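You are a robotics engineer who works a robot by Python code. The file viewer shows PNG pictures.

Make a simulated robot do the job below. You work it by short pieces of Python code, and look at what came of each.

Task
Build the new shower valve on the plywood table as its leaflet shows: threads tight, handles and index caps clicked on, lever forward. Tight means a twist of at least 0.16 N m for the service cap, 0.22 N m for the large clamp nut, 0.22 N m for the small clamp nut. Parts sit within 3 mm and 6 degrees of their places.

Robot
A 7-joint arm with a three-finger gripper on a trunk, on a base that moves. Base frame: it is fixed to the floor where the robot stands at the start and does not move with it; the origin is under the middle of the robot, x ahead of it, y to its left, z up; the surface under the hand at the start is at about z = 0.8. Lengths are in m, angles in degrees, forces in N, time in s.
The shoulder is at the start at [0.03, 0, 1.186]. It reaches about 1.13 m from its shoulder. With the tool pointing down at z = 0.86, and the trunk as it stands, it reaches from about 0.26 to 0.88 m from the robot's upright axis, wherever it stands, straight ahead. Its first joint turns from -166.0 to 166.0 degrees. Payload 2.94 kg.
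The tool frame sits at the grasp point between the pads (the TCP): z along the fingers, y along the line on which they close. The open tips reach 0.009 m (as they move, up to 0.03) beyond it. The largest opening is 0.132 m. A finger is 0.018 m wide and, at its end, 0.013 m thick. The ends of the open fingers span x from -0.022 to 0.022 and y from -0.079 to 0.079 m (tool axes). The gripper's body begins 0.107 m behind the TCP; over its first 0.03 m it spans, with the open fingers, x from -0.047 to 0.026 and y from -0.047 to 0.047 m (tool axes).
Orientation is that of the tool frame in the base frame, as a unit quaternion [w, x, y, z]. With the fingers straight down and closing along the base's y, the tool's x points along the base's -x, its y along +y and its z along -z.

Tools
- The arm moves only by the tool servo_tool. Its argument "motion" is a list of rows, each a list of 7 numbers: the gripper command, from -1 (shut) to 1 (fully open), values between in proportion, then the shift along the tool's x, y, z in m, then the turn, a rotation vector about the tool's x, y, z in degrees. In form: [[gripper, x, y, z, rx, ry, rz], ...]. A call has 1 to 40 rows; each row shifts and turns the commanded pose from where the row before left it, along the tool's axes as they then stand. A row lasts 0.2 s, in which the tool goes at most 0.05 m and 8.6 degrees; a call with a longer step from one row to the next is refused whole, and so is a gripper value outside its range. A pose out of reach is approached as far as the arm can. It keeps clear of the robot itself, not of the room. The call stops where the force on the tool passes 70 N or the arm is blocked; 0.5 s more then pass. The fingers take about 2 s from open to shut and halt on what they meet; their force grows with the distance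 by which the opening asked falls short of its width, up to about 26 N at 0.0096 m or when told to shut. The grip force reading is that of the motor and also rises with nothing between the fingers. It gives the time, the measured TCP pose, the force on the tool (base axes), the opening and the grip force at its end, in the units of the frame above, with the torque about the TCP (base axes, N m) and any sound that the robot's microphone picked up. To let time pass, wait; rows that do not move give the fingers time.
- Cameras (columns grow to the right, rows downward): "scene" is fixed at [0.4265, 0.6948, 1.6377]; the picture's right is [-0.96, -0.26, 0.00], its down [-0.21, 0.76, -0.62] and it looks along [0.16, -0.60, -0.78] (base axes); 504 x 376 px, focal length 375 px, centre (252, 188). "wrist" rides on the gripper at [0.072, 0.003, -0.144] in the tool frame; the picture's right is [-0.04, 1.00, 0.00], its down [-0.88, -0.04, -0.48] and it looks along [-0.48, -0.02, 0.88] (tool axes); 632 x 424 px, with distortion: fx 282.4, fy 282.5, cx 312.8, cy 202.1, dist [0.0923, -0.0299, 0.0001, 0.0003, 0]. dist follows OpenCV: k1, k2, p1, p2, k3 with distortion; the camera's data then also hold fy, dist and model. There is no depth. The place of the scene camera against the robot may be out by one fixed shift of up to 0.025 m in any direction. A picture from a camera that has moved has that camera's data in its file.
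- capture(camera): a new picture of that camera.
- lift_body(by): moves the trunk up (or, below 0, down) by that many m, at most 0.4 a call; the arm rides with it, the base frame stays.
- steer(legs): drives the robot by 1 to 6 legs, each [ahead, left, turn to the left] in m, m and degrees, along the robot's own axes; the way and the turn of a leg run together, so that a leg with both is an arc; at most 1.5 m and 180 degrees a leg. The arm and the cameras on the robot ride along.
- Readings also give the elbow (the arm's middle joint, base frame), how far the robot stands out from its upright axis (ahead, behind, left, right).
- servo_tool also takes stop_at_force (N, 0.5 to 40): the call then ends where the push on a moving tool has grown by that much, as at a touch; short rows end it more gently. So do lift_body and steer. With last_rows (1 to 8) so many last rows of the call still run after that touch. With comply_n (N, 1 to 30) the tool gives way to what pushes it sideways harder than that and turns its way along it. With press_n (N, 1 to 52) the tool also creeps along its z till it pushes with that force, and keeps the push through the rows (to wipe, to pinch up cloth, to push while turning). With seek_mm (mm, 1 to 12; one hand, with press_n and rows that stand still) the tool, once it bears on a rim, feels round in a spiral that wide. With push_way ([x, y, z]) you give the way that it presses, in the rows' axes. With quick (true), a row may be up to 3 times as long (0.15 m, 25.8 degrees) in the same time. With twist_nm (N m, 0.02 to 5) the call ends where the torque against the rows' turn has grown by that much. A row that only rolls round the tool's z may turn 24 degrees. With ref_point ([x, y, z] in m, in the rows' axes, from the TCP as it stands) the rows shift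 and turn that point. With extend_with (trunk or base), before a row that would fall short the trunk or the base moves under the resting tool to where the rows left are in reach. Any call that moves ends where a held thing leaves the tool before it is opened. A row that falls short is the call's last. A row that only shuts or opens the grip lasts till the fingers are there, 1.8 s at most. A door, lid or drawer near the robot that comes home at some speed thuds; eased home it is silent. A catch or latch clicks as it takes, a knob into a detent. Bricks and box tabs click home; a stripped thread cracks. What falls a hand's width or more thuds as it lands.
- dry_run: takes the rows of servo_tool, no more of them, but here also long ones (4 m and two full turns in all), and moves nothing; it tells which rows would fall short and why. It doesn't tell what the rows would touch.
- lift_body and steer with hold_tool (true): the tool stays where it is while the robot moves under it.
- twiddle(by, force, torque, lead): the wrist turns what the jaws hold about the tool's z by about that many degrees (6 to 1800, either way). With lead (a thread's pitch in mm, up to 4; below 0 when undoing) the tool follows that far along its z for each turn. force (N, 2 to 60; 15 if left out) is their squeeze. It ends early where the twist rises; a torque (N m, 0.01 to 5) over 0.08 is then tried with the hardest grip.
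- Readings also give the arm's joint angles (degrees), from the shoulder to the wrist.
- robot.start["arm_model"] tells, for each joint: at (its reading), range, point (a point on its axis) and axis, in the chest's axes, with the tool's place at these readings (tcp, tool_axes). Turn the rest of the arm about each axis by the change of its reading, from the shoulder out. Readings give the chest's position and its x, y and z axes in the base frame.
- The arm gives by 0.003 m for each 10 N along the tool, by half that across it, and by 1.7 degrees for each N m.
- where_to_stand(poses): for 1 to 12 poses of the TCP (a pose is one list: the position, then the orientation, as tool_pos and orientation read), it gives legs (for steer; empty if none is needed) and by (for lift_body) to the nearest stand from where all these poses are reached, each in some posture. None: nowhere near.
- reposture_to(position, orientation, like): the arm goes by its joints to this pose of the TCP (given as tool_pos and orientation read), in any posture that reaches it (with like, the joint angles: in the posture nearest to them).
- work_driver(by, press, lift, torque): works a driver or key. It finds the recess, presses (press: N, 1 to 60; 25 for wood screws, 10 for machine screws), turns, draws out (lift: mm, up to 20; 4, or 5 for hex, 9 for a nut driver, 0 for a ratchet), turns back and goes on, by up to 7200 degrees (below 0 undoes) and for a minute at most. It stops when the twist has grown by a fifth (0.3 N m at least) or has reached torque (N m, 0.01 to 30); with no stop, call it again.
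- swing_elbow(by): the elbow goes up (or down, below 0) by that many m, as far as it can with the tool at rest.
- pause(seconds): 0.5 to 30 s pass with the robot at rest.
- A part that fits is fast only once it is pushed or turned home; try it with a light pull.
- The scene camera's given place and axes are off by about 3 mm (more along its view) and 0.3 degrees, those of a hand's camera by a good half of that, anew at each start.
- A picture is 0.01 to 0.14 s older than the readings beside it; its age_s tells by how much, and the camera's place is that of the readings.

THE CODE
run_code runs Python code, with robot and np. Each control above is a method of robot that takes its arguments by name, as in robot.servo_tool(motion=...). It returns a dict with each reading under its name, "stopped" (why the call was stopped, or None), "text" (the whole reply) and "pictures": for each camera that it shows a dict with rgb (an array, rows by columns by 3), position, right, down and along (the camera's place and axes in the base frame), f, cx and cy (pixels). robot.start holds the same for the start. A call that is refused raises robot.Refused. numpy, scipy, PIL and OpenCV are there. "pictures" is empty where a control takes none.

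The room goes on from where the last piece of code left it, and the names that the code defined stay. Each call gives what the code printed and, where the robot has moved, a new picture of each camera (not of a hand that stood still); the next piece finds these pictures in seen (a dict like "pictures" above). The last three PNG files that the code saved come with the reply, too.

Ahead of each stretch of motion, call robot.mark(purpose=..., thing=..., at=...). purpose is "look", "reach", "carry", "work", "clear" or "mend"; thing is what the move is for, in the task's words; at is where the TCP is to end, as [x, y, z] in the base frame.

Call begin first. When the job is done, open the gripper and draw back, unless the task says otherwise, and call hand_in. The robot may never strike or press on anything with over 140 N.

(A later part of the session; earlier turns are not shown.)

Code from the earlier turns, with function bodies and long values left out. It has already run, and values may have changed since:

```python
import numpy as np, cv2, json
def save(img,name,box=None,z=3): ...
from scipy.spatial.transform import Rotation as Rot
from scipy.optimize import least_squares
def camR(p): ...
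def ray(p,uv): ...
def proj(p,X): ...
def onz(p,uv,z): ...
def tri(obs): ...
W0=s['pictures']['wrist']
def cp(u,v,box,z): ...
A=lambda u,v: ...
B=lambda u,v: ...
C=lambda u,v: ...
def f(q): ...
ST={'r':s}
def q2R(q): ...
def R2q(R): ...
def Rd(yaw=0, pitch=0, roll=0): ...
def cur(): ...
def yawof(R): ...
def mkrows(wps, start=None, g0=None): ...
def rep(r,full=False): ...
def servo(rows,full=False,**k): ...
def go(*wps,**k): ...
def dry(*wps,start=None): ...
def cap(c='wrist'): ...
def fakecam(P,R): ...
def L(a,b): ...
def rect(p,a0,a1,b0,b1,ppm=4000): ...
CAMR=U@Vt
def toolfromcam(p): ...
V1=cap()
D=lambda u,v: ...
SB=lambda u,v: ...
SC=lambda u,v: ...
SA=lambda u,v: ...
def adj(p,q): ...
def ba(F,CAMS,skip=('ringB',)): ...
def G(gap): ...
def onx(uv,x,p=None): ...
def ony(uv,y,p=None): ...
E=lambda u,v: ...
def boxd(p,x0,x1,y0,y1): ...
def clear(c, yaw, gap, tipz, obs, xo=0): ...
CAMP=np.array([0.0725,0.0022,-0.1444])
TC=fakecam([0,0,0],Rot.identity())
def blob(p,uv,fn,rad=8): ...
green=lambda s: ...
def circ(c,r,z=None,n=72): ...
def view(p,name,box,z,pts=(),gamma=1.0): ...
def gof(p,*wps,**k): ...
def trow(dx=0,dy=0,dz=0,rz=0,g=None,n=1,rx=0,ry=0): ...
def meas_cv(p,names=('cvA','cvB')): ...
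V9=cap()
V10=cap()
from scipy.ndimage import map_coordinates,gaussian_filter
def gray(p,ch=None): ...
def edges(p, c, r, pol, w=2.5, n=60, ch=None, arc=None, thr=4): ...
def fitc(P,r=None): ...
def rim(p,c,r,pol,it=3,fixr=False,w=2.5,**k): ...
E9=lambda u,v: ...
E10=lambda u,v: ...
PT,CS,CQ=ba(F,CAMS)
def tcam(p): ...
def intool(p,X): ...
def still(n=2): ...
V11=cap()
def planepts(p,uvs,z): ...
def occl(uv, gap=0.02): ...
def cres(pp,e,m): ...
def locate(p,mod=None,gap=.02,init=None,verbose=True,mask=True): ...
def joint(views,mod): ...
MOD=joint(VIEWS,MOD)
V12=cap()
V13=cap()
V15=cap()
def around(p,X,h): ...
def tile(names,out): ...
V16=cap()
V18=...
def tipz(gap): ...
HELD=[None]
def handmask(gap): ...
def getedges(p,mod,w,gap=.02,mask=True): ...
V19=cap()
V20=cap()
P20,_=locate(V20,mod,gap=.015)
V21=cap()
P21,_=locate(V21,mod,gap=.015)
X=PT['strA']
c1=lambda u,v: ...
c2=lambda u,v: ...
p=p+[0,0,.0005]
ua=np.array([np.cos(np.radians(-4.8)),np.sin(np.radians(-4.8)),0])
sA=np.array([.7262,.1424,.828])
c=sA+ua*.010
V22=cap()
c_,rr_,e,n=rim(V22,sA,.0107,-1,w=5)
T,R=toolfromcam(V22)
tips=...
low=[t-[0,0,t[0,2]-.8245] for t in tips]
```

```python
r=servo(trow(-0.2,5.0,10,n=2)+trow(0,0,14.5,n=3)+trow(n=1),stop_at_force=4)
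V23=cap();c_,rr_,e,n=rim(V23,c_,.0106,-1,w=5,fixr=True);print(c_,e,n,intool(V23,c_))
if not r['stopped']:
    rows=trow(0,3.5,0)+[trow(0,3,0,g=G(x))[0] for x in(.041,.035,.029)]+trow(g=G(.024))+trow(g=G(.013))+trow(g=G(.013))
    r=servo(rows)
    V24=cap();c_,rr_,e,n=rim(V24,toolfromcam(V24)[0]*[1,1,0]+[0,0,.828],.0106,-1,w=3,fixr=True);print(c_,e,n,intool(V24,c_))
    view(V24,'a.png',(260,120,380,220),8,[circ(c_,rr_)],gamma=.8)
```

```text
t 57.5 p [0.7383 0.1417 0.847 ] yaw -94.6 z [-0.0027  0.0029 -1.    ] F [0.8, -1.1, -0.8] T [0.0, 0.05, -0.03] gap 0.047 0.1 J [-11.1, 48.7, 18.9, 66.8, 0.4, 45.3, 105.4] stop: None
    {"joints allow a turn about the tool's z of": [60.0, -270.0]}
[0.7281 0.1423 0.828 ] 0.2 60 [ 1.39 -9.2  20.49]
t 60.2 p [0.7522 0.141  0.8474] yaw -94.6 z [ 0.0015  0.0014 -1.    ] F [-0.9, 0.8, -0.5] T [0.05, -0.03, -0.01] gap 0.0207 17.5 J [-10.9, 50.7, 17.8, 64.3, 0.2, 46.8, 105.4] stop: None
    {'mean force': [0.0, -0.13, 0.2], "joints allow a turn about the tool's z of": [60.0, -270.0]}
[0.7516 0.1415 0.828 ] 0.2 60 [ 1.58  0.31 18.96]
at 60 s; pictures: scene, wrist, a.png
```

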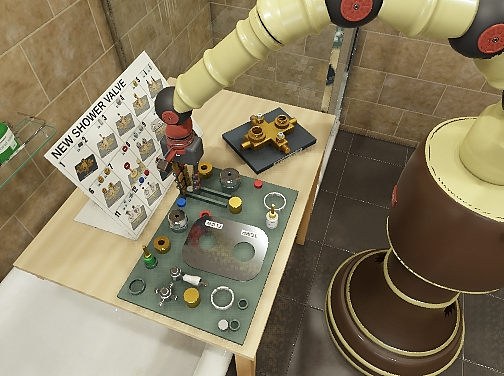

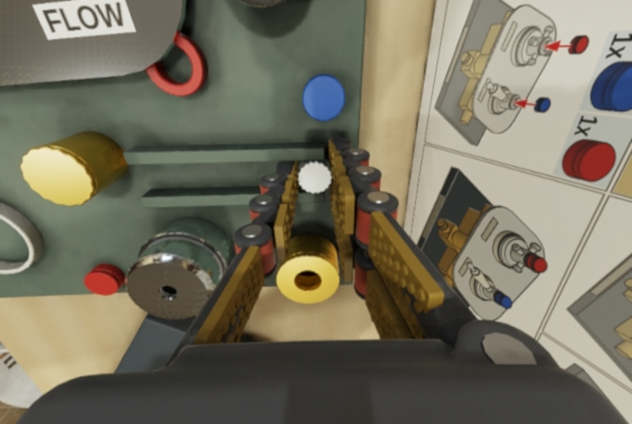

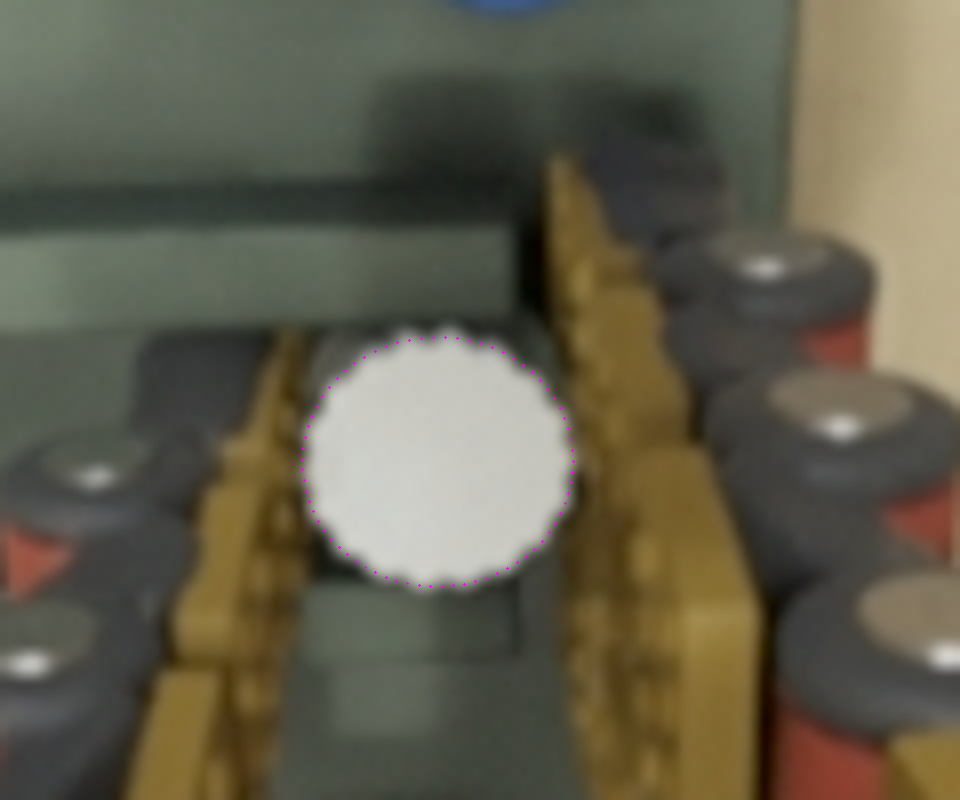

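```python
HELD[0]=(.0106,.0195,.035);b_=np.array(MOD['B'][:3])
def tcp_for(X,R,off): return np.array(X)-R.apply(np.array(off)/1000)
Rb=Rd(-80);H=tcp_for([b_[0],b_[1],.8745+.008],Rb,[1.2,.3,35])
robot.mark(purpose='carry',thing='strainer',at=[b_[0],b_[1],0.897])
p,R=toolfromcam(V24)
r=gof(V24,(p+[0,0,.03],None,None,.015),(p+[-.01,-.02,.08],None,None,.03),(H+[.015,.04,.028],Rd(-82),None,.04),(H+[0,0,.012],Rb,None,.022),(H,None,None,.012),*still(3))
mod={k:MOD[k] for k in'LS'}
V25=cap();P25,_=locate(V25,mod,gap=.021);print(intool(P25,[b_[0],b_[1],.8745]))
c_,rr_,e,n=rim(tcam(V25),[.0012,.0003,.0195],.0106,-1,fixr=True);print(c_*1000,e,n)
view(P25,'a.png',(150,0,450,230),5,[circ(m[:3],m[3]) for m in mod.values()]+[circ(b_,.0125),circ(b_,.0075,.8745)],gamma=.8)
```

```text
t 64.8 p [ 0.6299 -0.1577  0.9185] yaw -80.0 z [-0.0059  0.0023 -1.    ] F [0.0, 0.0, -0.4] T [0.01, 0.02, 0.02] gap 0.0207 17.8 J [14.8, 29.5, 24.9, 85.1, 0.2, 40.5, 65.2] stop: None
    {'mean force': [-0.11, 0.04, -0.1], "joints allow a turn about the tool's z of": [100.0, -230.0]}
loc [-2.98 -2.02 -0.19 -0.03  0.04 -0.02] {'L': 72, 'S': 72} rms px 0.39
[ 0.47  2.78 43.83]
[ 1.3736  0.5049 19.5   ] 0.34 53
at 65 s; pictures: scene, wrist, a.png
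```

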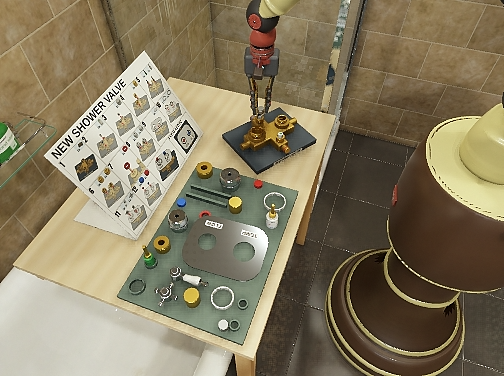

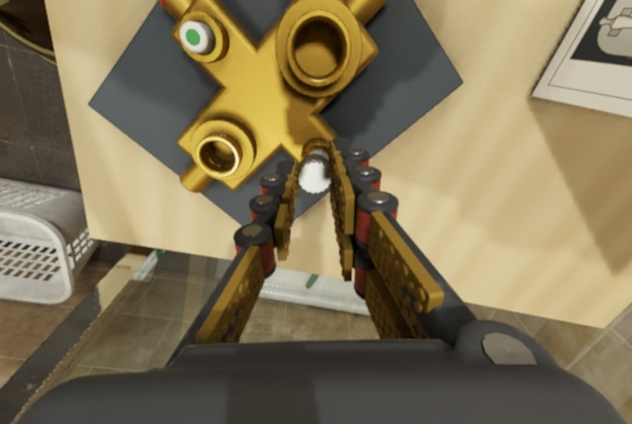

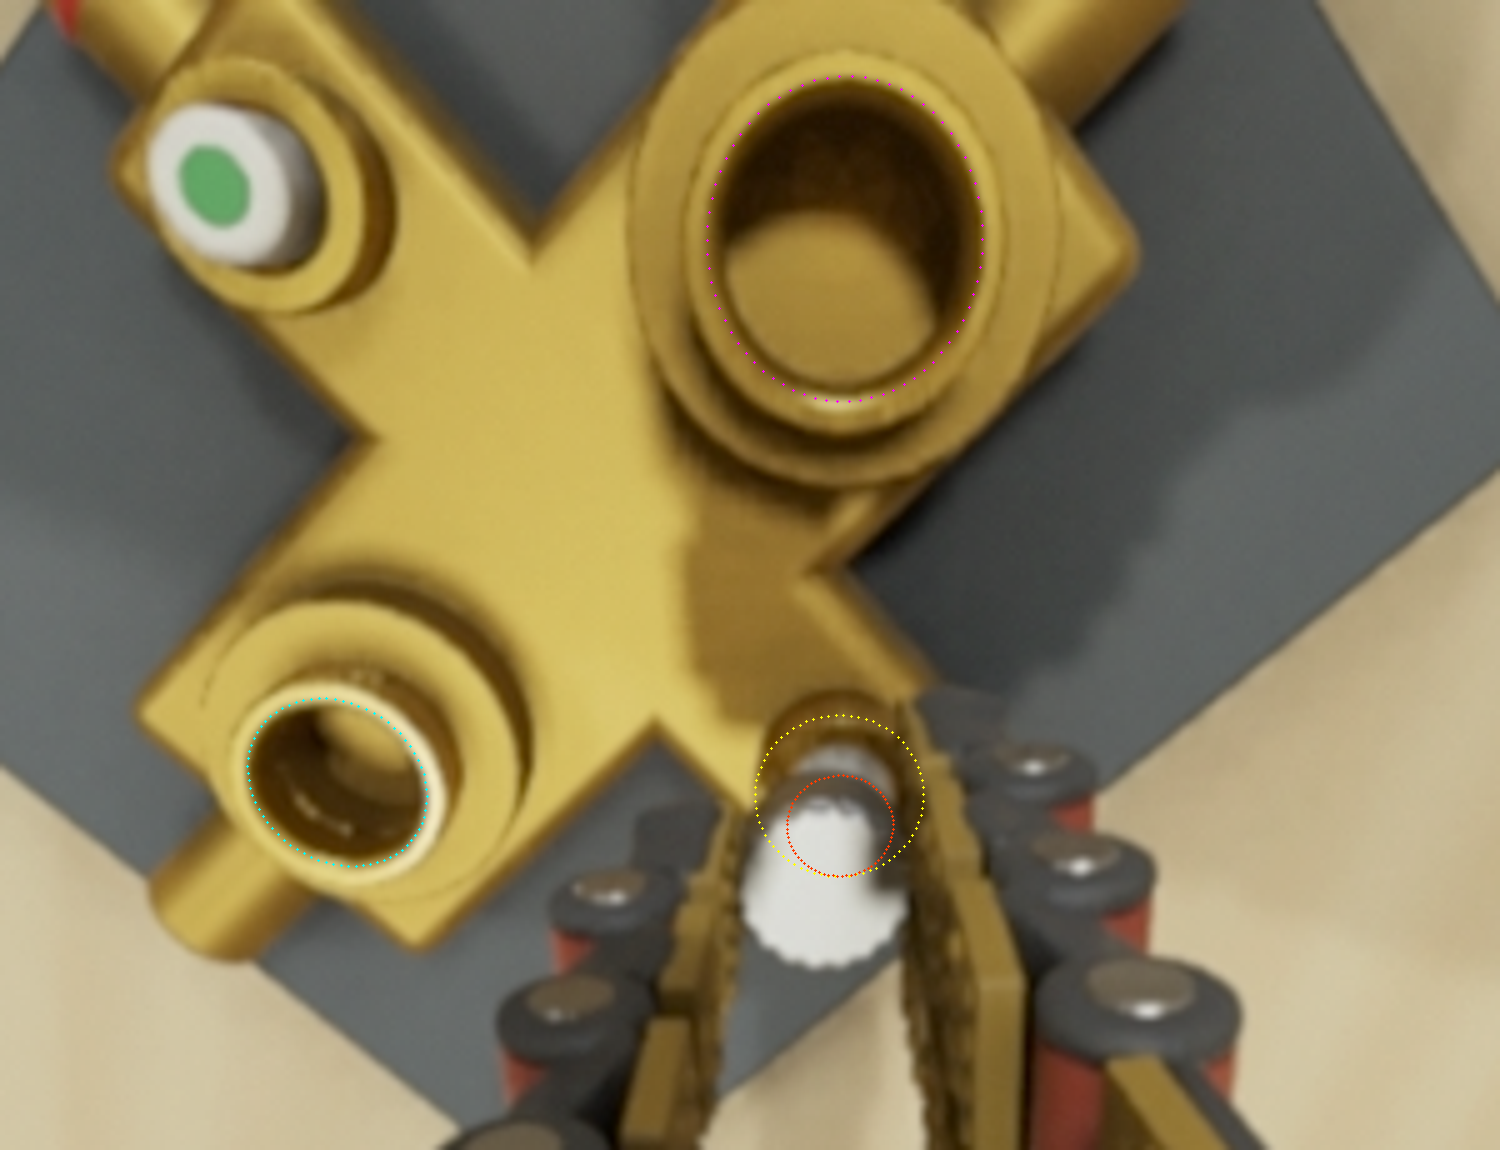

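```python
r=servo(trow(-0.8,2.0,6,n=2)+trow(n=2),stop_at_force=3)
V26=cap();P26,_=locate(V26,mod,gap=.021,init=[-3,-2,0,0,0,0]);d=intool(P26,[b_[0],b_[1],.8745]);print(d)
T,R=toolfromcam(P26)
view(P26,'a.png',(280,120,350,200),10,[circ(b_,.0125),circ(b_,.0075,.8745),T+R.apply(circ([.0014,.0005,.035],.0106))],gamma=.7)
```

```text
t 65.8 p [ 0.6315 -0.1573  0.9108] yaw -80.0 z [-0.0031  0.0026 -1.    ] F [1.1, 0.2, -0.1] T [-0.02, 0.0, 0.01] gap 0.0207 17.5 J [14.8, 30.1, 25.1, 84.7, 0.2, 40.0, 65.1] stop: None
    {'mean force': [-0.24, -0.15, -0.21], "joints allow a turn about the tool's z of": [100.0, -230.0]}
loc [-3.79 -0.64  0.13  0.    0.06 -0.07] {'L': 72, 'S': 72} rms px 0.41
[ 1.49  1.69 37.48]
at 66 s; pictures: scene, wrist, a.png
```

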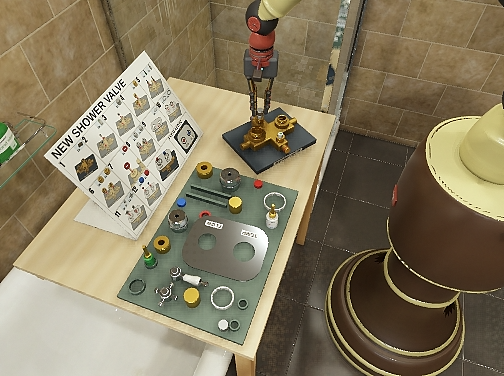

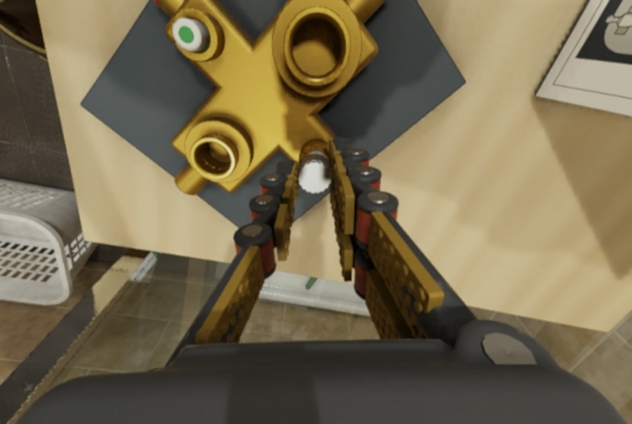

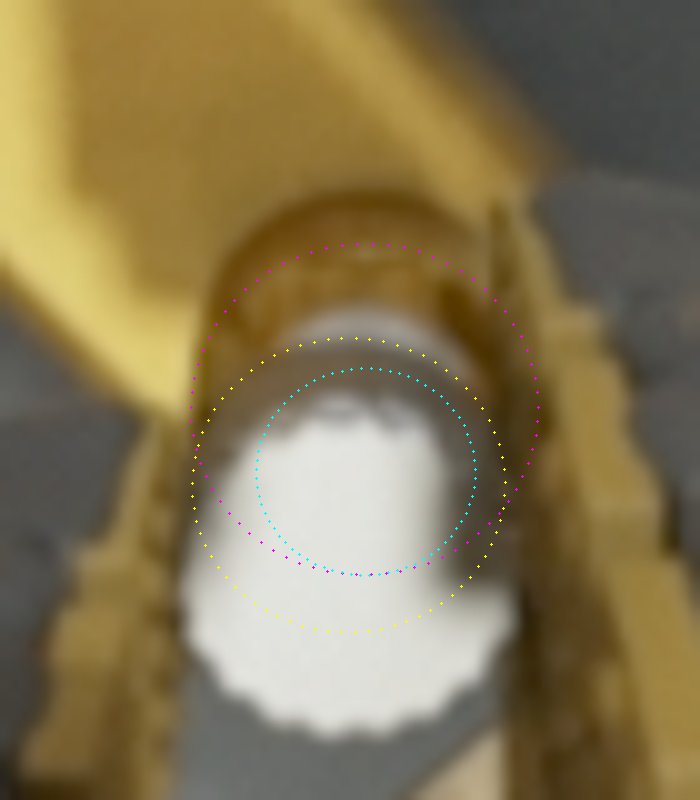

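```python
r=servo(trow(0,1.3,0.5)+trow(0,0,18,n=7),stop_at_force=7)
V27=cap();P27,_=locate(V27,mod,gap=.021,init=[-3,-2,0,0,0,0]);d=intool(P27,b_);print(d,toolfromcam(P27)[0])
c_,rr_,e,n=rim(tcam(V27),[.0012,.0003,.0195],.0106,-1,fixr=True);print(c_*1000,e,n)
view(P27,'a.png',(280,120,350,200),10,[circ(b_,.0125)],gamma=.7)
```

```text
t 68.2 p [ 0.6325 -0.1586  0.8962] yaw -80.0 z [-0.0031  0.0026 -1.    ] F [0.2, -0.8, 2.8] T [0.04, -0.06, 0.02] gap 0.0207 17.4 J [14.8, 31.4, 25.5, 84.2, 0.2, 38.9, 65.1] stop: stopped in row 8: the force on the tool changed by as much as was asked; the commanded pose now lies on the row's line, as far along as the tool got
    {"joints allow a turn about the tool's z of": [100.0, -230.0], 'stopped in row 8': "the force on the tool changed by as much as was asked; the commanded pose now lies on the row's line, as far along as the tool got"}
loc [-3.61 -0.99 -0.12  0.01  0.04 -0.01] {'L': 72, 'S': 65} rms px 0.39
[ 2.01  0.74 34.71] [ 0.6299 -0.159   0.8974]
[ 1.3644  0.5928 19.5   ] 0.35 55
at 68 s; pictures: scene, wrist, a.png
```

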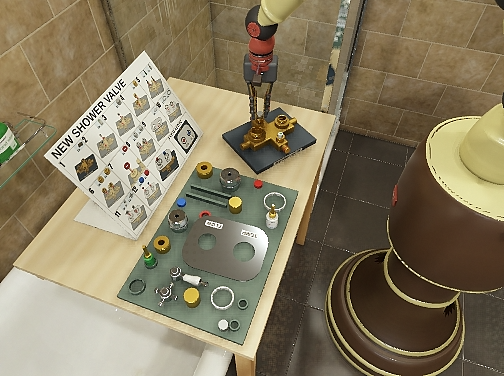

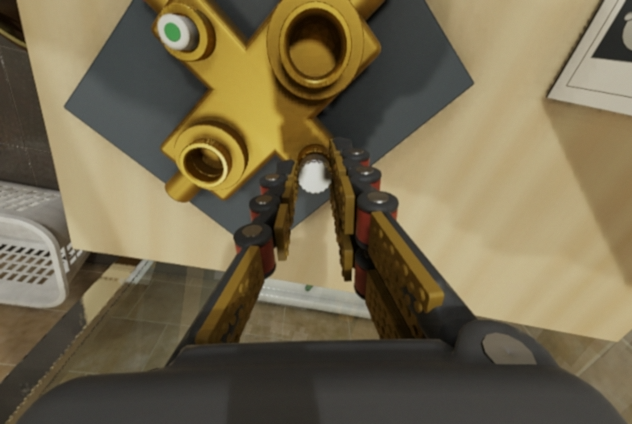

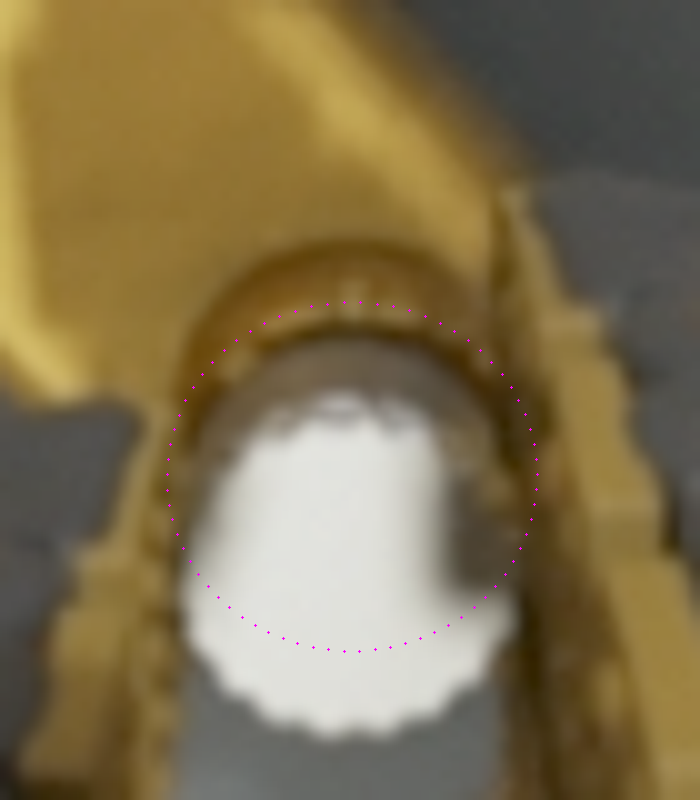

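```python
HELD[0]=None
robot.mark(purpose='clear',thing='strainer',at=[0.63,-0.157,0.93])
r=servo(trow(0,0,-0.6)+trow(g=G(.031)))
p,R=toolfromcam(V27);p=p+[0,0,.0006]
sB=np.array([.5499,.4703,.828]);print(onz(CS['S'],SB(1248,997),.8205))
robot.mark(purpose='reach',thing='strainer',at=[sB[0],sB[1],0.848])
r=servo(mkrows([(p+[0,0,.032],None,None,.016),([.622,-.10,.94],Rd(-72),None,.03),([.555,.43,.925],Rd(-10),None,.048),([sB[0],sB[1],.895],Rd(-5),None,.025),([sB[0],sB[1],.872],None,None,.014),*still(3)],start=(p,R)))
V28=cap()
c_,rr_,e,n=rim(V28,sB,.0106,-1,w=6);print(c_,rr_,e,n,intool(V28,c_))
view(V28,'a.png',(200,70,430,230),5,[circ(c_,rr_)])
```

```text
t 69.5 p [ 0.633  -0.1582  0.8966] yaw -80.0 z [-0.0059  0.0023 -1.    ] F [-0.5, -0.1, -0.5] T [-0.03, 0.01, -0.03] gap 0.0309 0.1 J [14.8, 31.4, 25.5, 84.1, 0.3, 39.1, 65.1] stop: None
    {"joints allow a turn about the tool's z of": [100.0, -230.0]}
[0.5267 0.4619 0.8205]
t 75.3 p [0.5493 0.471  0.8708] yaw -5.0 z [ 0.0019 -0.0021 -1.    ] F [1.0, -0.3, 1.1] T [0.03, 0.0, -0.01] gap 0.0309 0.1 J [-42.2, 42.5, 22.4, 70.0, -0.3, 44.6, 47.4] stop: None
    {'mean force': [0.2, -0.18, -0.12], "joints allow a turn about the tool's z of": [120.0, -220.0]}
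[0.5484 0.4707 0.828 ] 0.010967255705562931 0.32 55 [ 0.92 -0.52 44.6 ]
at 75 s; pictures: scene, wrist, a.png
```

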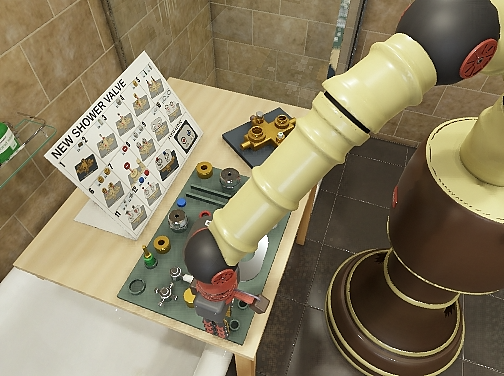

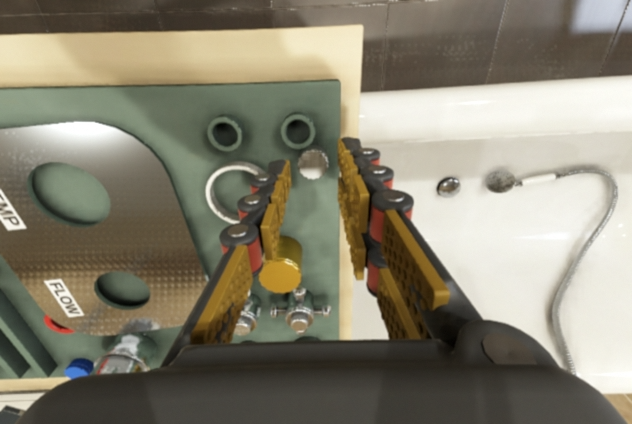

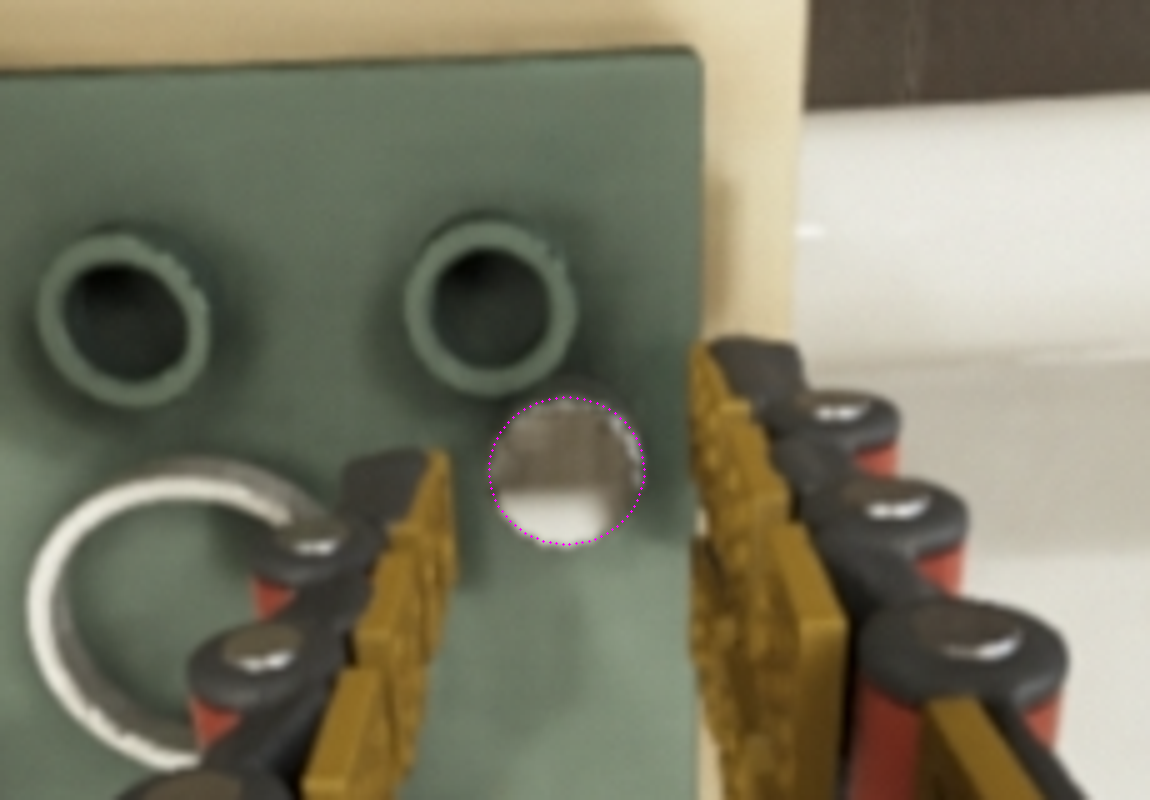

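```python
r=servo(trow(0,-0.8,12,rz=-12,n=2)+trow(0,0,11.5,n=2)+trow(n=1),stop_at_force=4)
V29=cap();c_,rr_,e,n=rim(V29,c_,.0106,-1,w=5,fixr=True);d=intool(V29,c_);print(c_,e,n,d)
if not r['stopped'] and abs(d[0]-1)<2.5:
    r=servo(trow(g=G(.013))+trow(g=G(.013)))
    V30=cap();T,R=toolfromcam(V30);c_,rr_,e,n=rim(V30,c_,.0106,-1,w=3,fixr=True);print(c_,e,n,intool(V30,c_))
    view(V30,'a.png',(260,120,380,220),7,[circ(c_,rr_)],gamma=.8)
```

```text
t 76.7 p [0.5487 0.4695 0.848 ] yaw 7.0 z [ 0.0042 -0.0037 -1.    ] F [-0.4, -0.1, -0.1] T [0.0, -0.03, 0.0] gap 0.0309 0.1 J [-42.1, 44.3, 23.1, 69.3, -0.3, 42.8, 35.3] stop: None
    {"joints allow a turn about the tool's z of": [130.0, -200.0]}
[0.5475 0.4699 0.828 ] 0.38 57 [ 0.94  0.38 18.89]
t 77.8 p [0.549  0.4693 0.8481] yaw 7.0 z [ 0.0022 -0.0039 -1.    ] F [0.2, -0.2, -0.5] T [-0.01, 0.0, -0.01] gap 0.0207 17.9 J [-42.1, 44.4, 23.1, 69.2, -0.3, 43.0, 35.3] stop: None
    {'mean force': [0.07, -0.42, 0.05], "joints allow a turn about the tool's z of": [130.0, -200.0]}
[0.5472 0.4699 0.828 ] 0.47 53 [ 1.51  0.55 18.93]
at 78 s; pictures: scene, wrist, a.png
```

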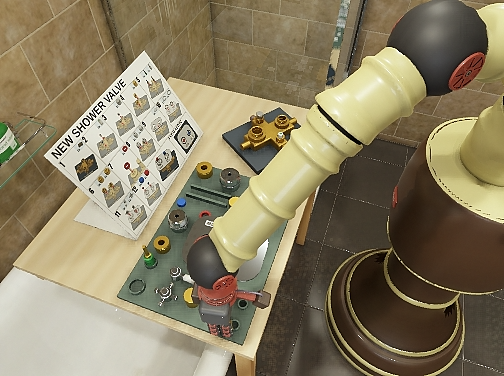

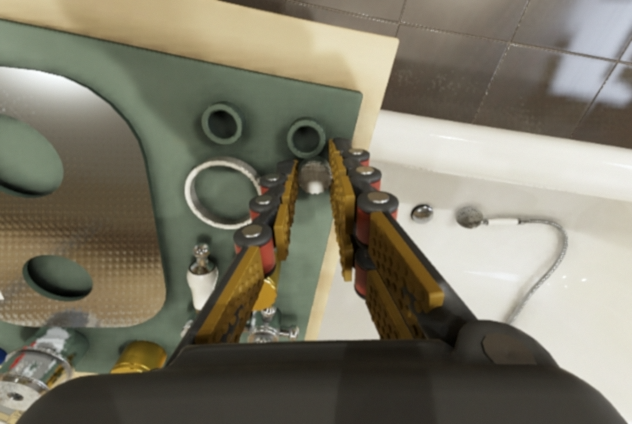

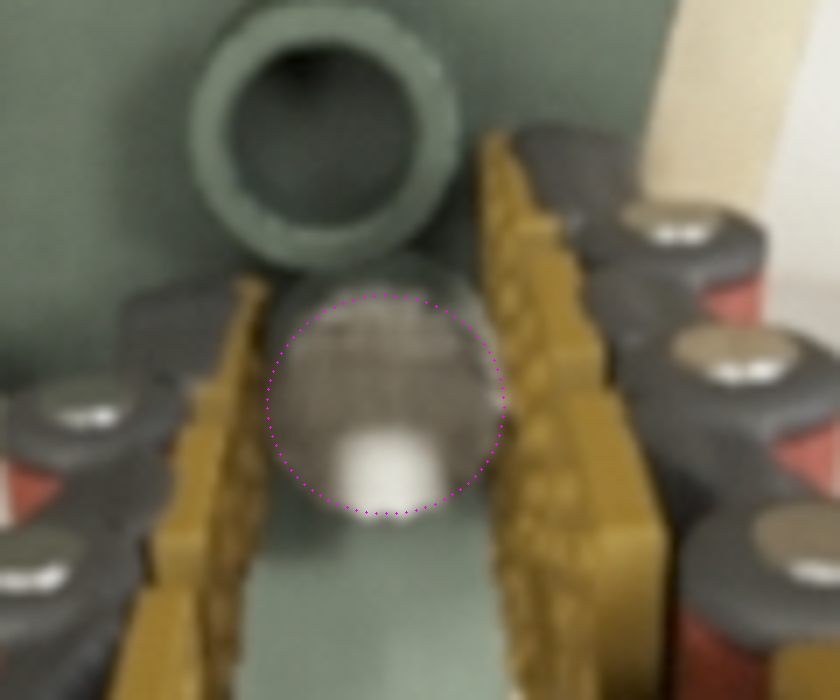

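```python
CAMP_G=np.array([0.0725,0.0027,-0.1444]);CAMR_G=CAMR.copy()   # mount as given
def rawtool(p):
    R=Rot.from_matrix(camR(p).T@CAMR_G);return p['position']-R.apply(CAMP_G),R
def mount(p,m):
    T,R=rawtool(p);d=dict(p);d['position']=T+R.apply(CAMP_G+np.array(m[:3])/1000);Q=R*Rot.from_rotvec(np.radians(m[3:6]))
    for i,k in enumerate(('right','down','along')): d[k]=Q.apply(CAMR_G[i])
    return d
def joint2(views,mod,m0=np.zeros(6)):
    names=list(mod);eds=[];qs=[]
    for p,g,held,keys,init in views:
        HELD[0]=held;mm={k:mod[k] for k in keys};pp,q=locate(p,mm,g,init=init,verbose=False);eds.append(getedges(pp,mm,1.6,g));qs.append(q)
    N=len(names)
    def f(x):
        M=x[:4*N].reshape(-1,4)/1000;m=x[4*N:4*N+6];Q=x[4*N+6:].reshape(-1,6);res=[]
        for v,q,ed in zip(views,Q,eds):
            pp=adj(mount(v[0],m),q)
            for n,e in ed.items():
                r_=cres(pp,e,M[names.index(n)]);res+=list(np.sign(r_)*np.sqrt(2*(np.sqrt(1+(r_/.4)**2)-1))*.4/1.5)
            res+=list(q/[.8,.8,.6,.12,.12,.15])
        a,b=M[names.index('F')],M[names.index('B')];res+=[(a[2]-b[2])*1e4,(a[3]-b[3])*1e4]
        return np.r_[res,m/[1.8,1.8,2.5,.18,.18,.18]]
    o=least_squares(f,np.r_[np.array([mod[n][:4] for n in names]).ravel()*1000,m0,np.ravel(qs)],max_nfev=25)
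    M=o.x[:4*N].reshape(-1,4)/1000;m=o.x[4*N:4*N+6]
    mod={n:list(M[i])+[mod[n][4]] for i,n in enumerate(names)}
    for n in names: print(n,np.array(mod[n][:4])*1000)
    print('mount',m.round(2));print(o.x[4*N+6:].reshape(-1,6).round(1));return mod,m
h1=(.0075,.019,.046);h2=(.0075,.022,.049);h3=(.0106,.0195,.035);i3=[-3,-1.5,0,0,0,0]
VIEWS=[(V1,.132,None,'LBF',None),(V9,.015,h1,'LSBF',None),(V10,.015,h1,'LSB',None),(V11,.015,h1,'LS',None),(V12,.015,h1,'LSF',None),(V13,.015,h1,'LS',None),(V15,.024,None,'LSF',None),(V19,.015,h2,'LS',None),(V20,.015,h2,'LS',None),(V21,.015,h2,'LS',None),(V25,.021,h3,'LS',i3),(V26,.021,h3,'LS',i3),(V27,.021,h3,'LS',i3),(W0,.132,None,'SF',None)]
MOD2,MNT=joint2(VIEWS,MOD)
```

```text
L [623.5944 -88.8519 870.9981  16.0368]
S [ 562.6341 -162.8885  872.4368   12.0508]
B [ 633.0869 -159.1171  861.1102    8.4837]
F [553.2766 -93.2714 861.1036   8.4556]
mount [-2.05 -1.1   0.    0.09 -0.18 -0.16]
[[ 0.2  0.4 -0.2  0.1 -0.   0. ]
 [ 0.3 -0.1  0.1 -0.  -0.   0.1]
 [-0.8  0.4  0.2  0.   0.1 -0. ]
 [-0.1 -0.1 -0.3 -0.   0.  -0. ]
 [-0.6 -0.4  0.3 -0.   0.   0. ]
 [-0.   0.2 -0.1  0.   0.   0. ]
 [ 0.2  0.6 -0.   0.  -0.  -0. ]
 [ 0.5 -0.3  0.2 -0.1 -0.   0. ]
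 [ 0.1 -0.5  0.3 -0.1 -0.  -0. ]
 [ 0.1  0.2 -0.3  0.   0.  -0. ]
 [ 0.3 -0.7 -0.2 -0.1 -0.  -0. ]
 [-0.4  0.4  0.   0.   0.  -0. ]
 [-0.2  0.1 -0.3  0.  -0.  -0. ]
 [ 0.4  0.1  0.2 -0.  -0.1  0.1]]
at 78 s; pictures: none, as the robot has not moved
```

```python
def setmount(m):
    global MNT,CAMP,CAMR,TC
    MNT=np.array(m,float);CAMP=CAMP_G+MNT[:3]/1000;CAMR=Rot.from_rotvec(np.radians(MNT[3:])).apply(CAMR_G);TC=fakecam([0,0,0],Rot.identity())
RAW=[]
def cap(c='wrist'):
    p=robot.capture(camera=c)['pictures'][c]
    if c=='scene': return adj(p,CQ['S'])
    d=mount(p,MNT);d['raw']=p;d['read']=np.array(ST['r']['tool_pos']);RAW.append(d);return d
setmount([-1.3,-.7,0,.03,-.1,-.1])
for k in MOD: MOD[k]=list(np.array(MOD[k][:4])*.35+np.array(MOD2[k][:4])*.65)+[1];print(k,np.array(MOD[k]))
P25,_=locate(mount(V25,MNT),{k:MOD[k] for k in'LS'},gap=.021)
f_=np.array(MOD['F'][:3]);b_=np.array(MOD['B'][:3]);uv=blob(V25,[193,37],green,10);print(f_,[onz(P25,uv,z) for z in(.871,.873,.875)])
c_,rr_,e,n=rim(tcam(V30),[0,0,.0195],.0106,-1,fixr=True);print(c_*1000,e,n);off=c_*1000
HELD[0]=h3;Rb=Rd(5);H=tcp_for([f_[0],f_[1],.8735+.008],Rb,[off[0],off[1],35])
robot.mark(purpose='carry',thing='strainer',at=[f_[0],f_[1],0.896])
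M30=mount(V30,MNT);p,R=toolfromcam(M30)
r=gof(M30,(p+[0,0,.03],None,None,.015),(p+[.005,-.02,.075],None,None,.03),([.585,.19,.945],None,None,.048),(H+[.003,.04,.022],Rb,None,.048),(H+[0,0,.012],Rb,None,.022),(H,None,None,.012),*still(3))
mod={k:MOD[k] for k in'LS'}
V31=cap();P31,_=locate(V31,mod,gap=.021);print(intool(P31,[f_[0],f_[1],.8735]))
c_,rr_,e,n=rim(tcam(V31),[0,0,.0195],.0106,-1,fixr=True);print(c_*1000,e,n)
view(P31,'a.png',(170,90,400,250),6,[circ(m[:3],m[3]) for m in mod.values()]+[circ(f_,.0125),circ(f_,.0075,.8735)],gamma=.8)
```

```text
L [ 0.6227 -0.0883  0.8715  0.016   1.    ]
S [ 0.5618 -0.162   0.8729  0.0121  1.    ]
B [ 0.632  -0.1583  0.8617  0.0085  1.    ]
F [ 0.5524 -0.0925  0.8617  0.0084  1.    ]
loc [-0.9  -1.41 -0.2  -0.02 -0.   -0.02] {'L': 72, 'S': 72} rms px 0.36
[ 0.5524 -0.0925  0.8617] [array([ 0.5504, -0.0926,  0.871 ]), array([ 0.5511, -0.0926,  0.873 ]), array([ 0.5519, -0.0925,  0.875 ])]
[-0.4784  0.3414 19.5   ] 0.46 50
t 82.7 p [ 0.5505 -0.0934  0.9134] yaw 4.9 z [ 0.0017  0.0081 -1.    ] F [-1.2, 0.7, -0.7] T [0.02, 0.02, -0.01] gap 0.0207 15.6 J [10.5, 17.5, 32.8, 97.0, 0.8, 32.3, -16.1] stop: None
    {'mean force': [-0.19, 0.05, -0.05], "joints allow a turn about the tool's z of": [180.0, -150.0]}
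loc [ 0.23 -0.23  0.42 -0.03 -0.06  0.05] {'L': 49, 'S': 70} rms px 0.46
[-1.42  0.96 40.25]
[-1.2529  0.3694 19.5   ] 0.43 37
at 83 s; pictures: scene, wrist, a.png
```

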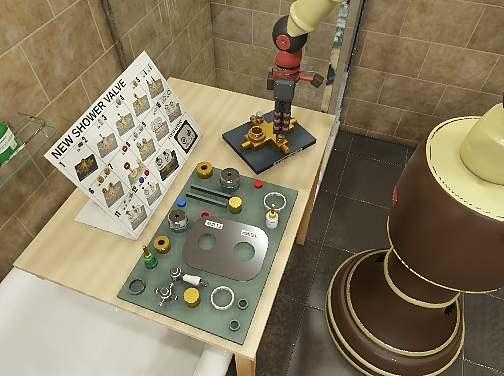

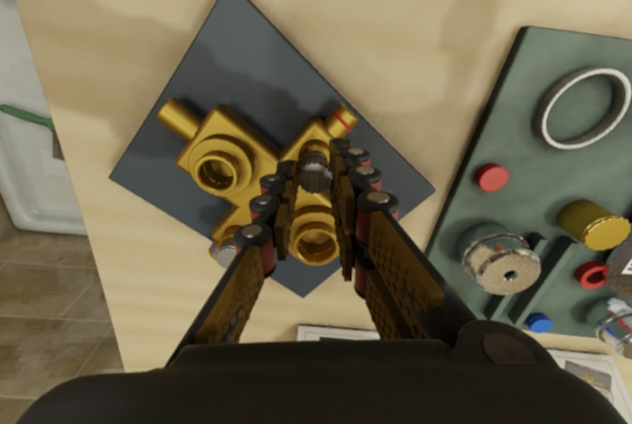

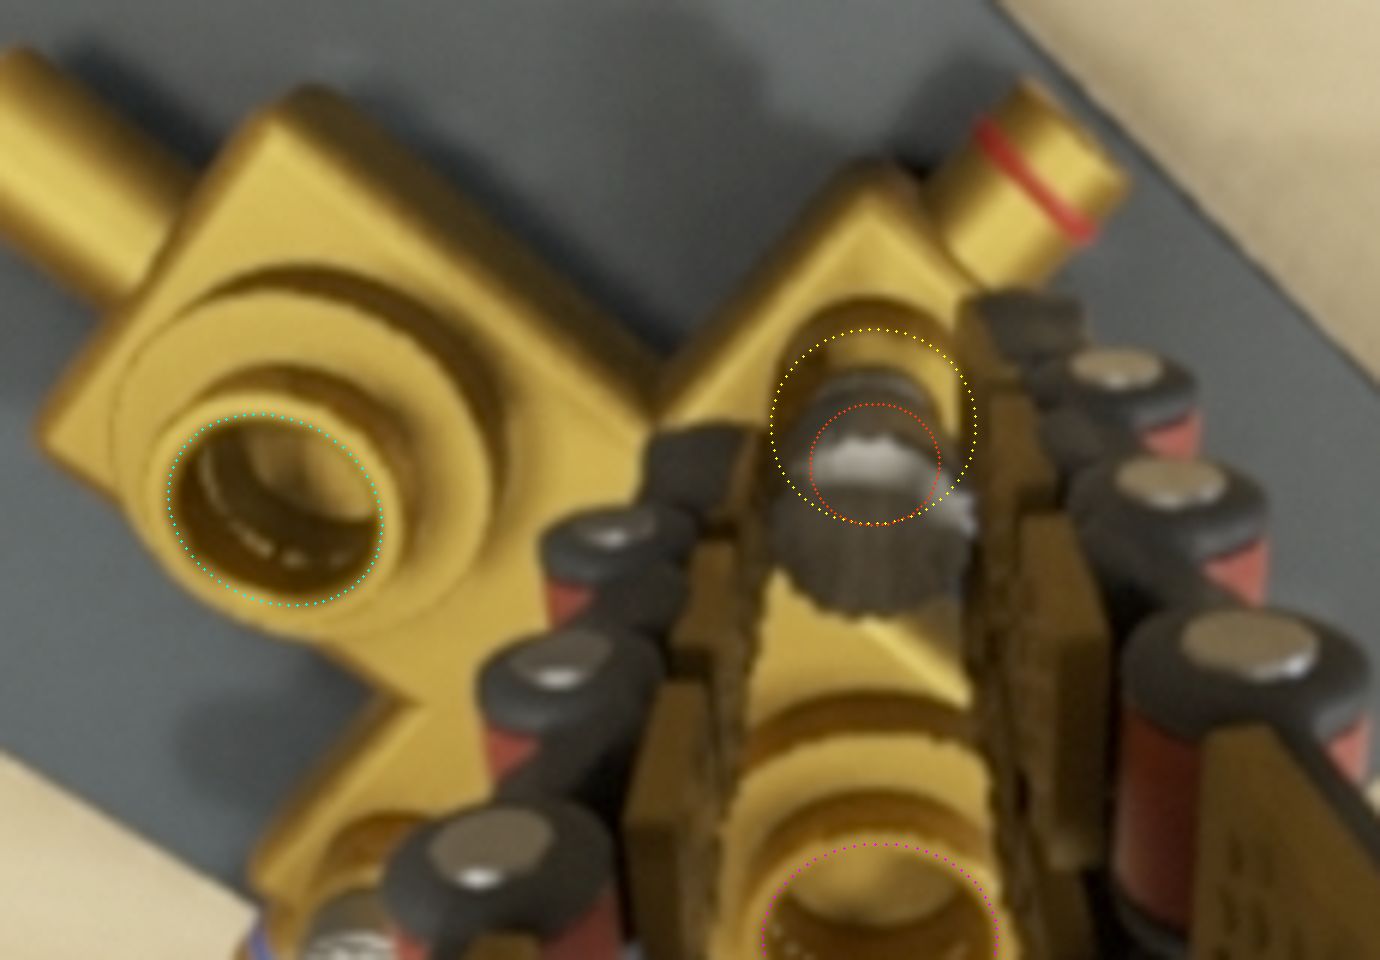

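```python
r=servo(trow(-0.5,0.4,3)+trow(0,0,18,n=7),stop_at_force=7)
V32=cap();P32,_=locate(V32,mod,gap=.021);d=intool(P32,f_);print(d,toolfromcam(P32)[0])
view(P32,'a.png',(280,120,350,200),8,[circ(f_,.0125)],gamma=.7)
```

```text
t 85.1 p [ 0.554  -0.0927  0.8956] yaw 4.8 z [ 0.0057  0.0062 -1.    ] F [0.2, 0.5, 1.1] T [0.02, -0.02, -0.02] gap 0.0207 15.3 J [10.5, 19.1, 33.6, 96.2, 0.8, 30.7, -16.1] stop: stopped in row 8: the force on the tool changed by as much as was asked; the commanded pose now lies on the row's line, as far along as the tool got
    {"joints allow a turn about the tool's z of": [180.0, -150.0], 'stopped in row 8': "the force on the tool changed by as much as was asked; the commanded pose now lies on the row's line, as far along as the tool got"}
loc [-1.08 -0.72  0.26 -0.02 -0.02  0.07] {'L': 54, 'S': 58} rms px 0.50
[ 0.44  1.   34.87] [ 0.5528 -0.0936  0.8965]
at 85 s; pictures: scene, wrist, a.png
```

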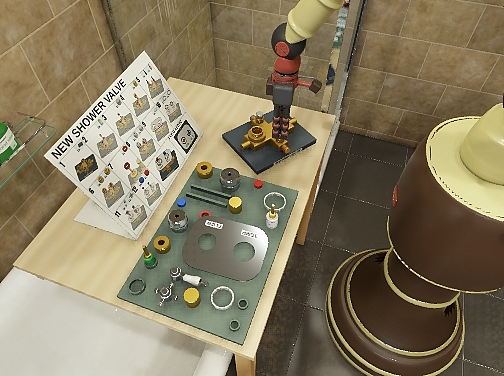

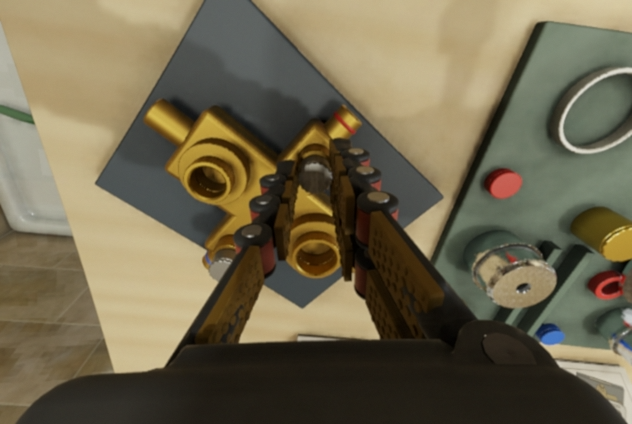

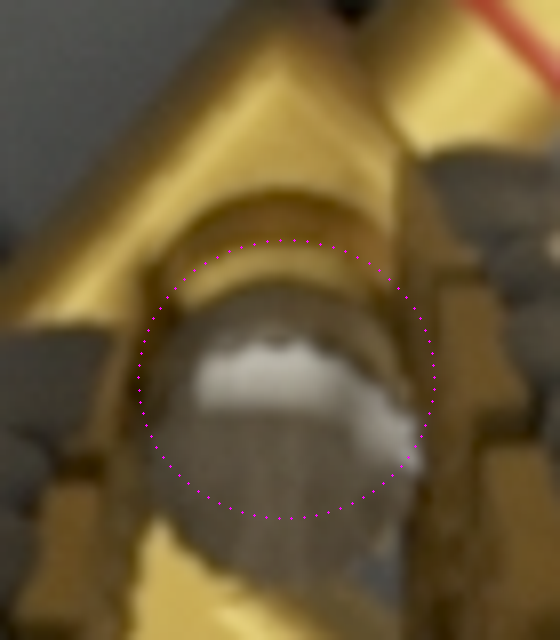

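```python
def ledges(p,A_,B_,out,w,gap,n=40,thr=15):
    I=gray(p);t=np.linspace(.06,.94,n)[:,None];P=A_+(B_-A_)*t
    ok=((P-p['position'])@p['along'])>.05
    uv=proj(p,P);uv2=proj(p,P+(B_-A_)*1e-3);uv3=proj(p,P+out*1e-3);tg=uv2-uv;nr=np.stack([tg[:,1],-tg[:,0]],1);nr/=np.linalg.norm(nr,axis=1)[:,None];nr*=np.sign(((uv3-uv)*nr).sum(1))[:,None]
    ss=np.arange(-w-.5,w+.51,.1);res=[];M=handmask(gap)
    for i in range(n):
        q=uv[i]+ss[:,None]*nr[i]
        if not ok[i] or q[:,0].min()<2 or q[:,1].min()<2 or q[:,0].max()>629 or q[:,1].max()>420: continue
        if M[q[:,1].round().astype(int),q[:,0].round().astype(int)].any(): continue
        if np.linalg.norm((P[i]-p['position'])@camR(p).T[:,:2])/((P[i]-p['position'])@p['along'])>1.25: continue
        v=map_coordinates(I,[q[:,1],q[:,0]],order=3,mode='nearest',prefilter=False);g=v[10:]-v[:-10];k=int(np.argmax(g))
        if g[k]>thr and 0<k<len(g)-1: res.append(q[k+5])
    return np.array(res)
def bsides(b):
    c=np.array([b[0],b[1],b[2]]);u=np.array([np.cos(b[3]),np.sin(b[3]),0]);v=np.array([-u[1],u[0],0])
    return [(c+n*h-t*k,c+n*h+t*k,n) for n,h,t,k in((u,b[4],v,b[5]),(-u,b[4],v,b[5]),(v,b[5],u,b[4]),(-v,b[5],u,b[4]))]
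def getlines(p,b,w,gap):
    out={}
    for i,(A_,B_,n) in enumerate(bsides(b)):
        if (p['position']-A_)@n<-.003:
            e=ledges(p,A_,B_,n,w,gap)
            if len(e)>=6: out[i]=e
    return out
def lres(pp,e,side):
    A_,B_,n=side;P=planepts(pp,e,A_[2]);return ((P-A_)@n)*282/np.linalg.norm(P-pp['position'],axis=1)
def rob(r_,s): return list(np.sign(r_)*np.sqrt(2*(np.sqrt(1+(r_/.4)**2)-1))*.4/s)
VIEWS=[(mount(v[0],MNT),)+v[1:4] for v in VIEWS]+[(V31,.021,h3,'LS'),(V32,.021,h3,'LS')]
LOCS=[]
for p,g,held,keys in VIEWS:
    HELD[0]=held;LOCS.append(locate(p,{k:MOD[k] for k in keys},g,verbose=False))
BASE=np.array([.5905,-.1245,.817,np.radians(50.8),.114,.094])
for w in(7,3,2):
    LE=[]
    for (pp,q),v in zip(LOCS,VIEWS): HELD[0]=v[2];LE.append(getlines(pp,BASE,w,v[1]))
    def f(b):
        sd=bsides(b);return np.concatenate([rob(lres(pp,e,sd[i]),1) for (pp,q),le in zip(LOCS,LE) for i,e in le.items()])
    o=least_squares(f,BASE,x_scale=1e-3);BASE=o.x
print(BASE,np.degrees(BASE[3]),np.sqrt(np.mean(o.fun**2)))
for (pp,q),le in zip(LOCS,LE): print({i:round(float(np.median(lres(pp,e,bsides(BASE)[i]))),2) for i,e in le.items()})
```

```text
[ 0.5922 -0.1255  0.8196  0.88    0.1142  0.0944] 50.41811129048101 0.2641023622166974
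{3: -0.67}
{0: 0.25, 1: -0.12, 3: -0.19}
{0: 0.09, 1: 0.3, 3: 0.3}
{0: -0.13, 1: -0.07, 3: -0.1}
{0: -0.18, 1: -0.15, 3: -0.31}
{0: -0.26, 1: -0.34, 3: -0.82}
{0: -0.18, 1: 0.23, 3: -0.11}
{0: 0.41, 1: 0.36, 3: 0.63}
{0: 0.1, 1: 0.0, 3: 0.43}
{0: 0.42, 1: -0.07, 3: 0.22}
{0: 0.33, 1: 0.2, 2: 0.0, 3: 0.21}
{0: 0.26, 1: 0.18, 2: 0.06, 3: 0.09}
{0: 0.0, 1: 0.09, 2: -0.05, 3: -0.01}
{0: 0.26, 1: 0.06, 3: 0.05}
{0: 0.0, 1: -0.17, 3: 0.22}
{0: -0.44, 1: -0.46, 3: -0.22}
at 85 s; pictures: none, as the robot has not moved
```

```python
def locate(p,mod=None,gap=.02,init=None,verbose=True,lines=True):
    mod={} if mod is None else mod;q=np.zeros(6) if init is None else np.array(init,float);sd=bsides(BASE)
    for w in(4.5,2.5,1.5):
        pp=adj(p,q);ed=getedges(pp,mod,w,gap);le=getlines(pp,BASE,w+.5,gap) if lines else {}
        def f(x):
            pp=adj(p,x);res=[]
            for n,e in ed.items(): res+=rob(cres(pp,e,mod[n]),1.2)
            for i,e in le.items(): res+=rob(lres(pp,e,sd[i]),.8)
            return np.r_[res,x/[1.5,1.5,.7,.12,.12,.2]]
        o=least_squares(f,q);q=o.x
    if verbose: print('loc',q.round(2),{n:len(e) for n,e in {**ed,**le}.items()},'rms %.2f'%(np.sqrt(np.mean(o.fun[:-6]**2))))
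    return adj(p,q),q
HELD[0]=None
robot.mark(purpose='clear',thing='strainer',at=[0.553,-0.093,0.93])
r=servo(trow(0,0,-0.6)+trow(g=G(.031)))
p,R=toolfromcam(V32);p=p+[0,0,.0006]
cA=np.array([.6145,.163,.8445])
robot.mark(purpose='reach',thing='service cap',at=[cA[0],cA[1],0.858])
r=servo(mkrows([(p+[0,0,.032],None,None,.016),([.565,-.04,.935],Rd(22),G(.04),.03),([cA[0],cA[1]-.01,.915],Rd(70),G(.048),.04),([cA[0],cA[1],.888],Rd(75),None,.014),*still(3)],start=(p,R)))
V33=cap()
yel=(1,1,-1.2)
c_,rr_,e,n=rim(V33,cA,.017,-1,w=6,ch=(.7,.5,-.3));print(c_,rr_,e,n,intool(V33,c_))
view(V33,'a.png',(200,70,430,230),5,[circ(c_,rr_)])
```

```text
t 85.9 p [ 0.5523 -0.0939  0.8975] yaw 4.8 z [ 0.0057  0.0062 -1.    ] F [-0.4, 0.6, 0.1] T [-0.01, -0.02, -0.01] gap 0.0311 0.0 J [10.4, 19.0, 33.5, 96.3, 0.8, 30.8, -16.0] stop: None
    {"joints allow a turn about the tool's z of": [180.0, -150.0]}
t 89.4 p [0.6138 0.1644 0.8899] yaw 74.6 z [-0.0024  0.0032 -1.    ] F [0.3, -0.3, 0.3] T [-0.01, -0.03, 0.0] gap 0.0475 0.1 J [-15.6, 28.1, 30.0, 84.7, 0.3, 37.0, -59.4] stop: None
    {'mean force': [0.43, -0.1, -0.29], "joints allow a turn about the tool's z of": [230.0, -110.0]}
[0.6154 0.1629 0.8445] 0.016700897426553098 0.2 60 [ 0.19 -3.11 44.7 ]
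at 89 s; pictures: scene, wrist, a.png
```

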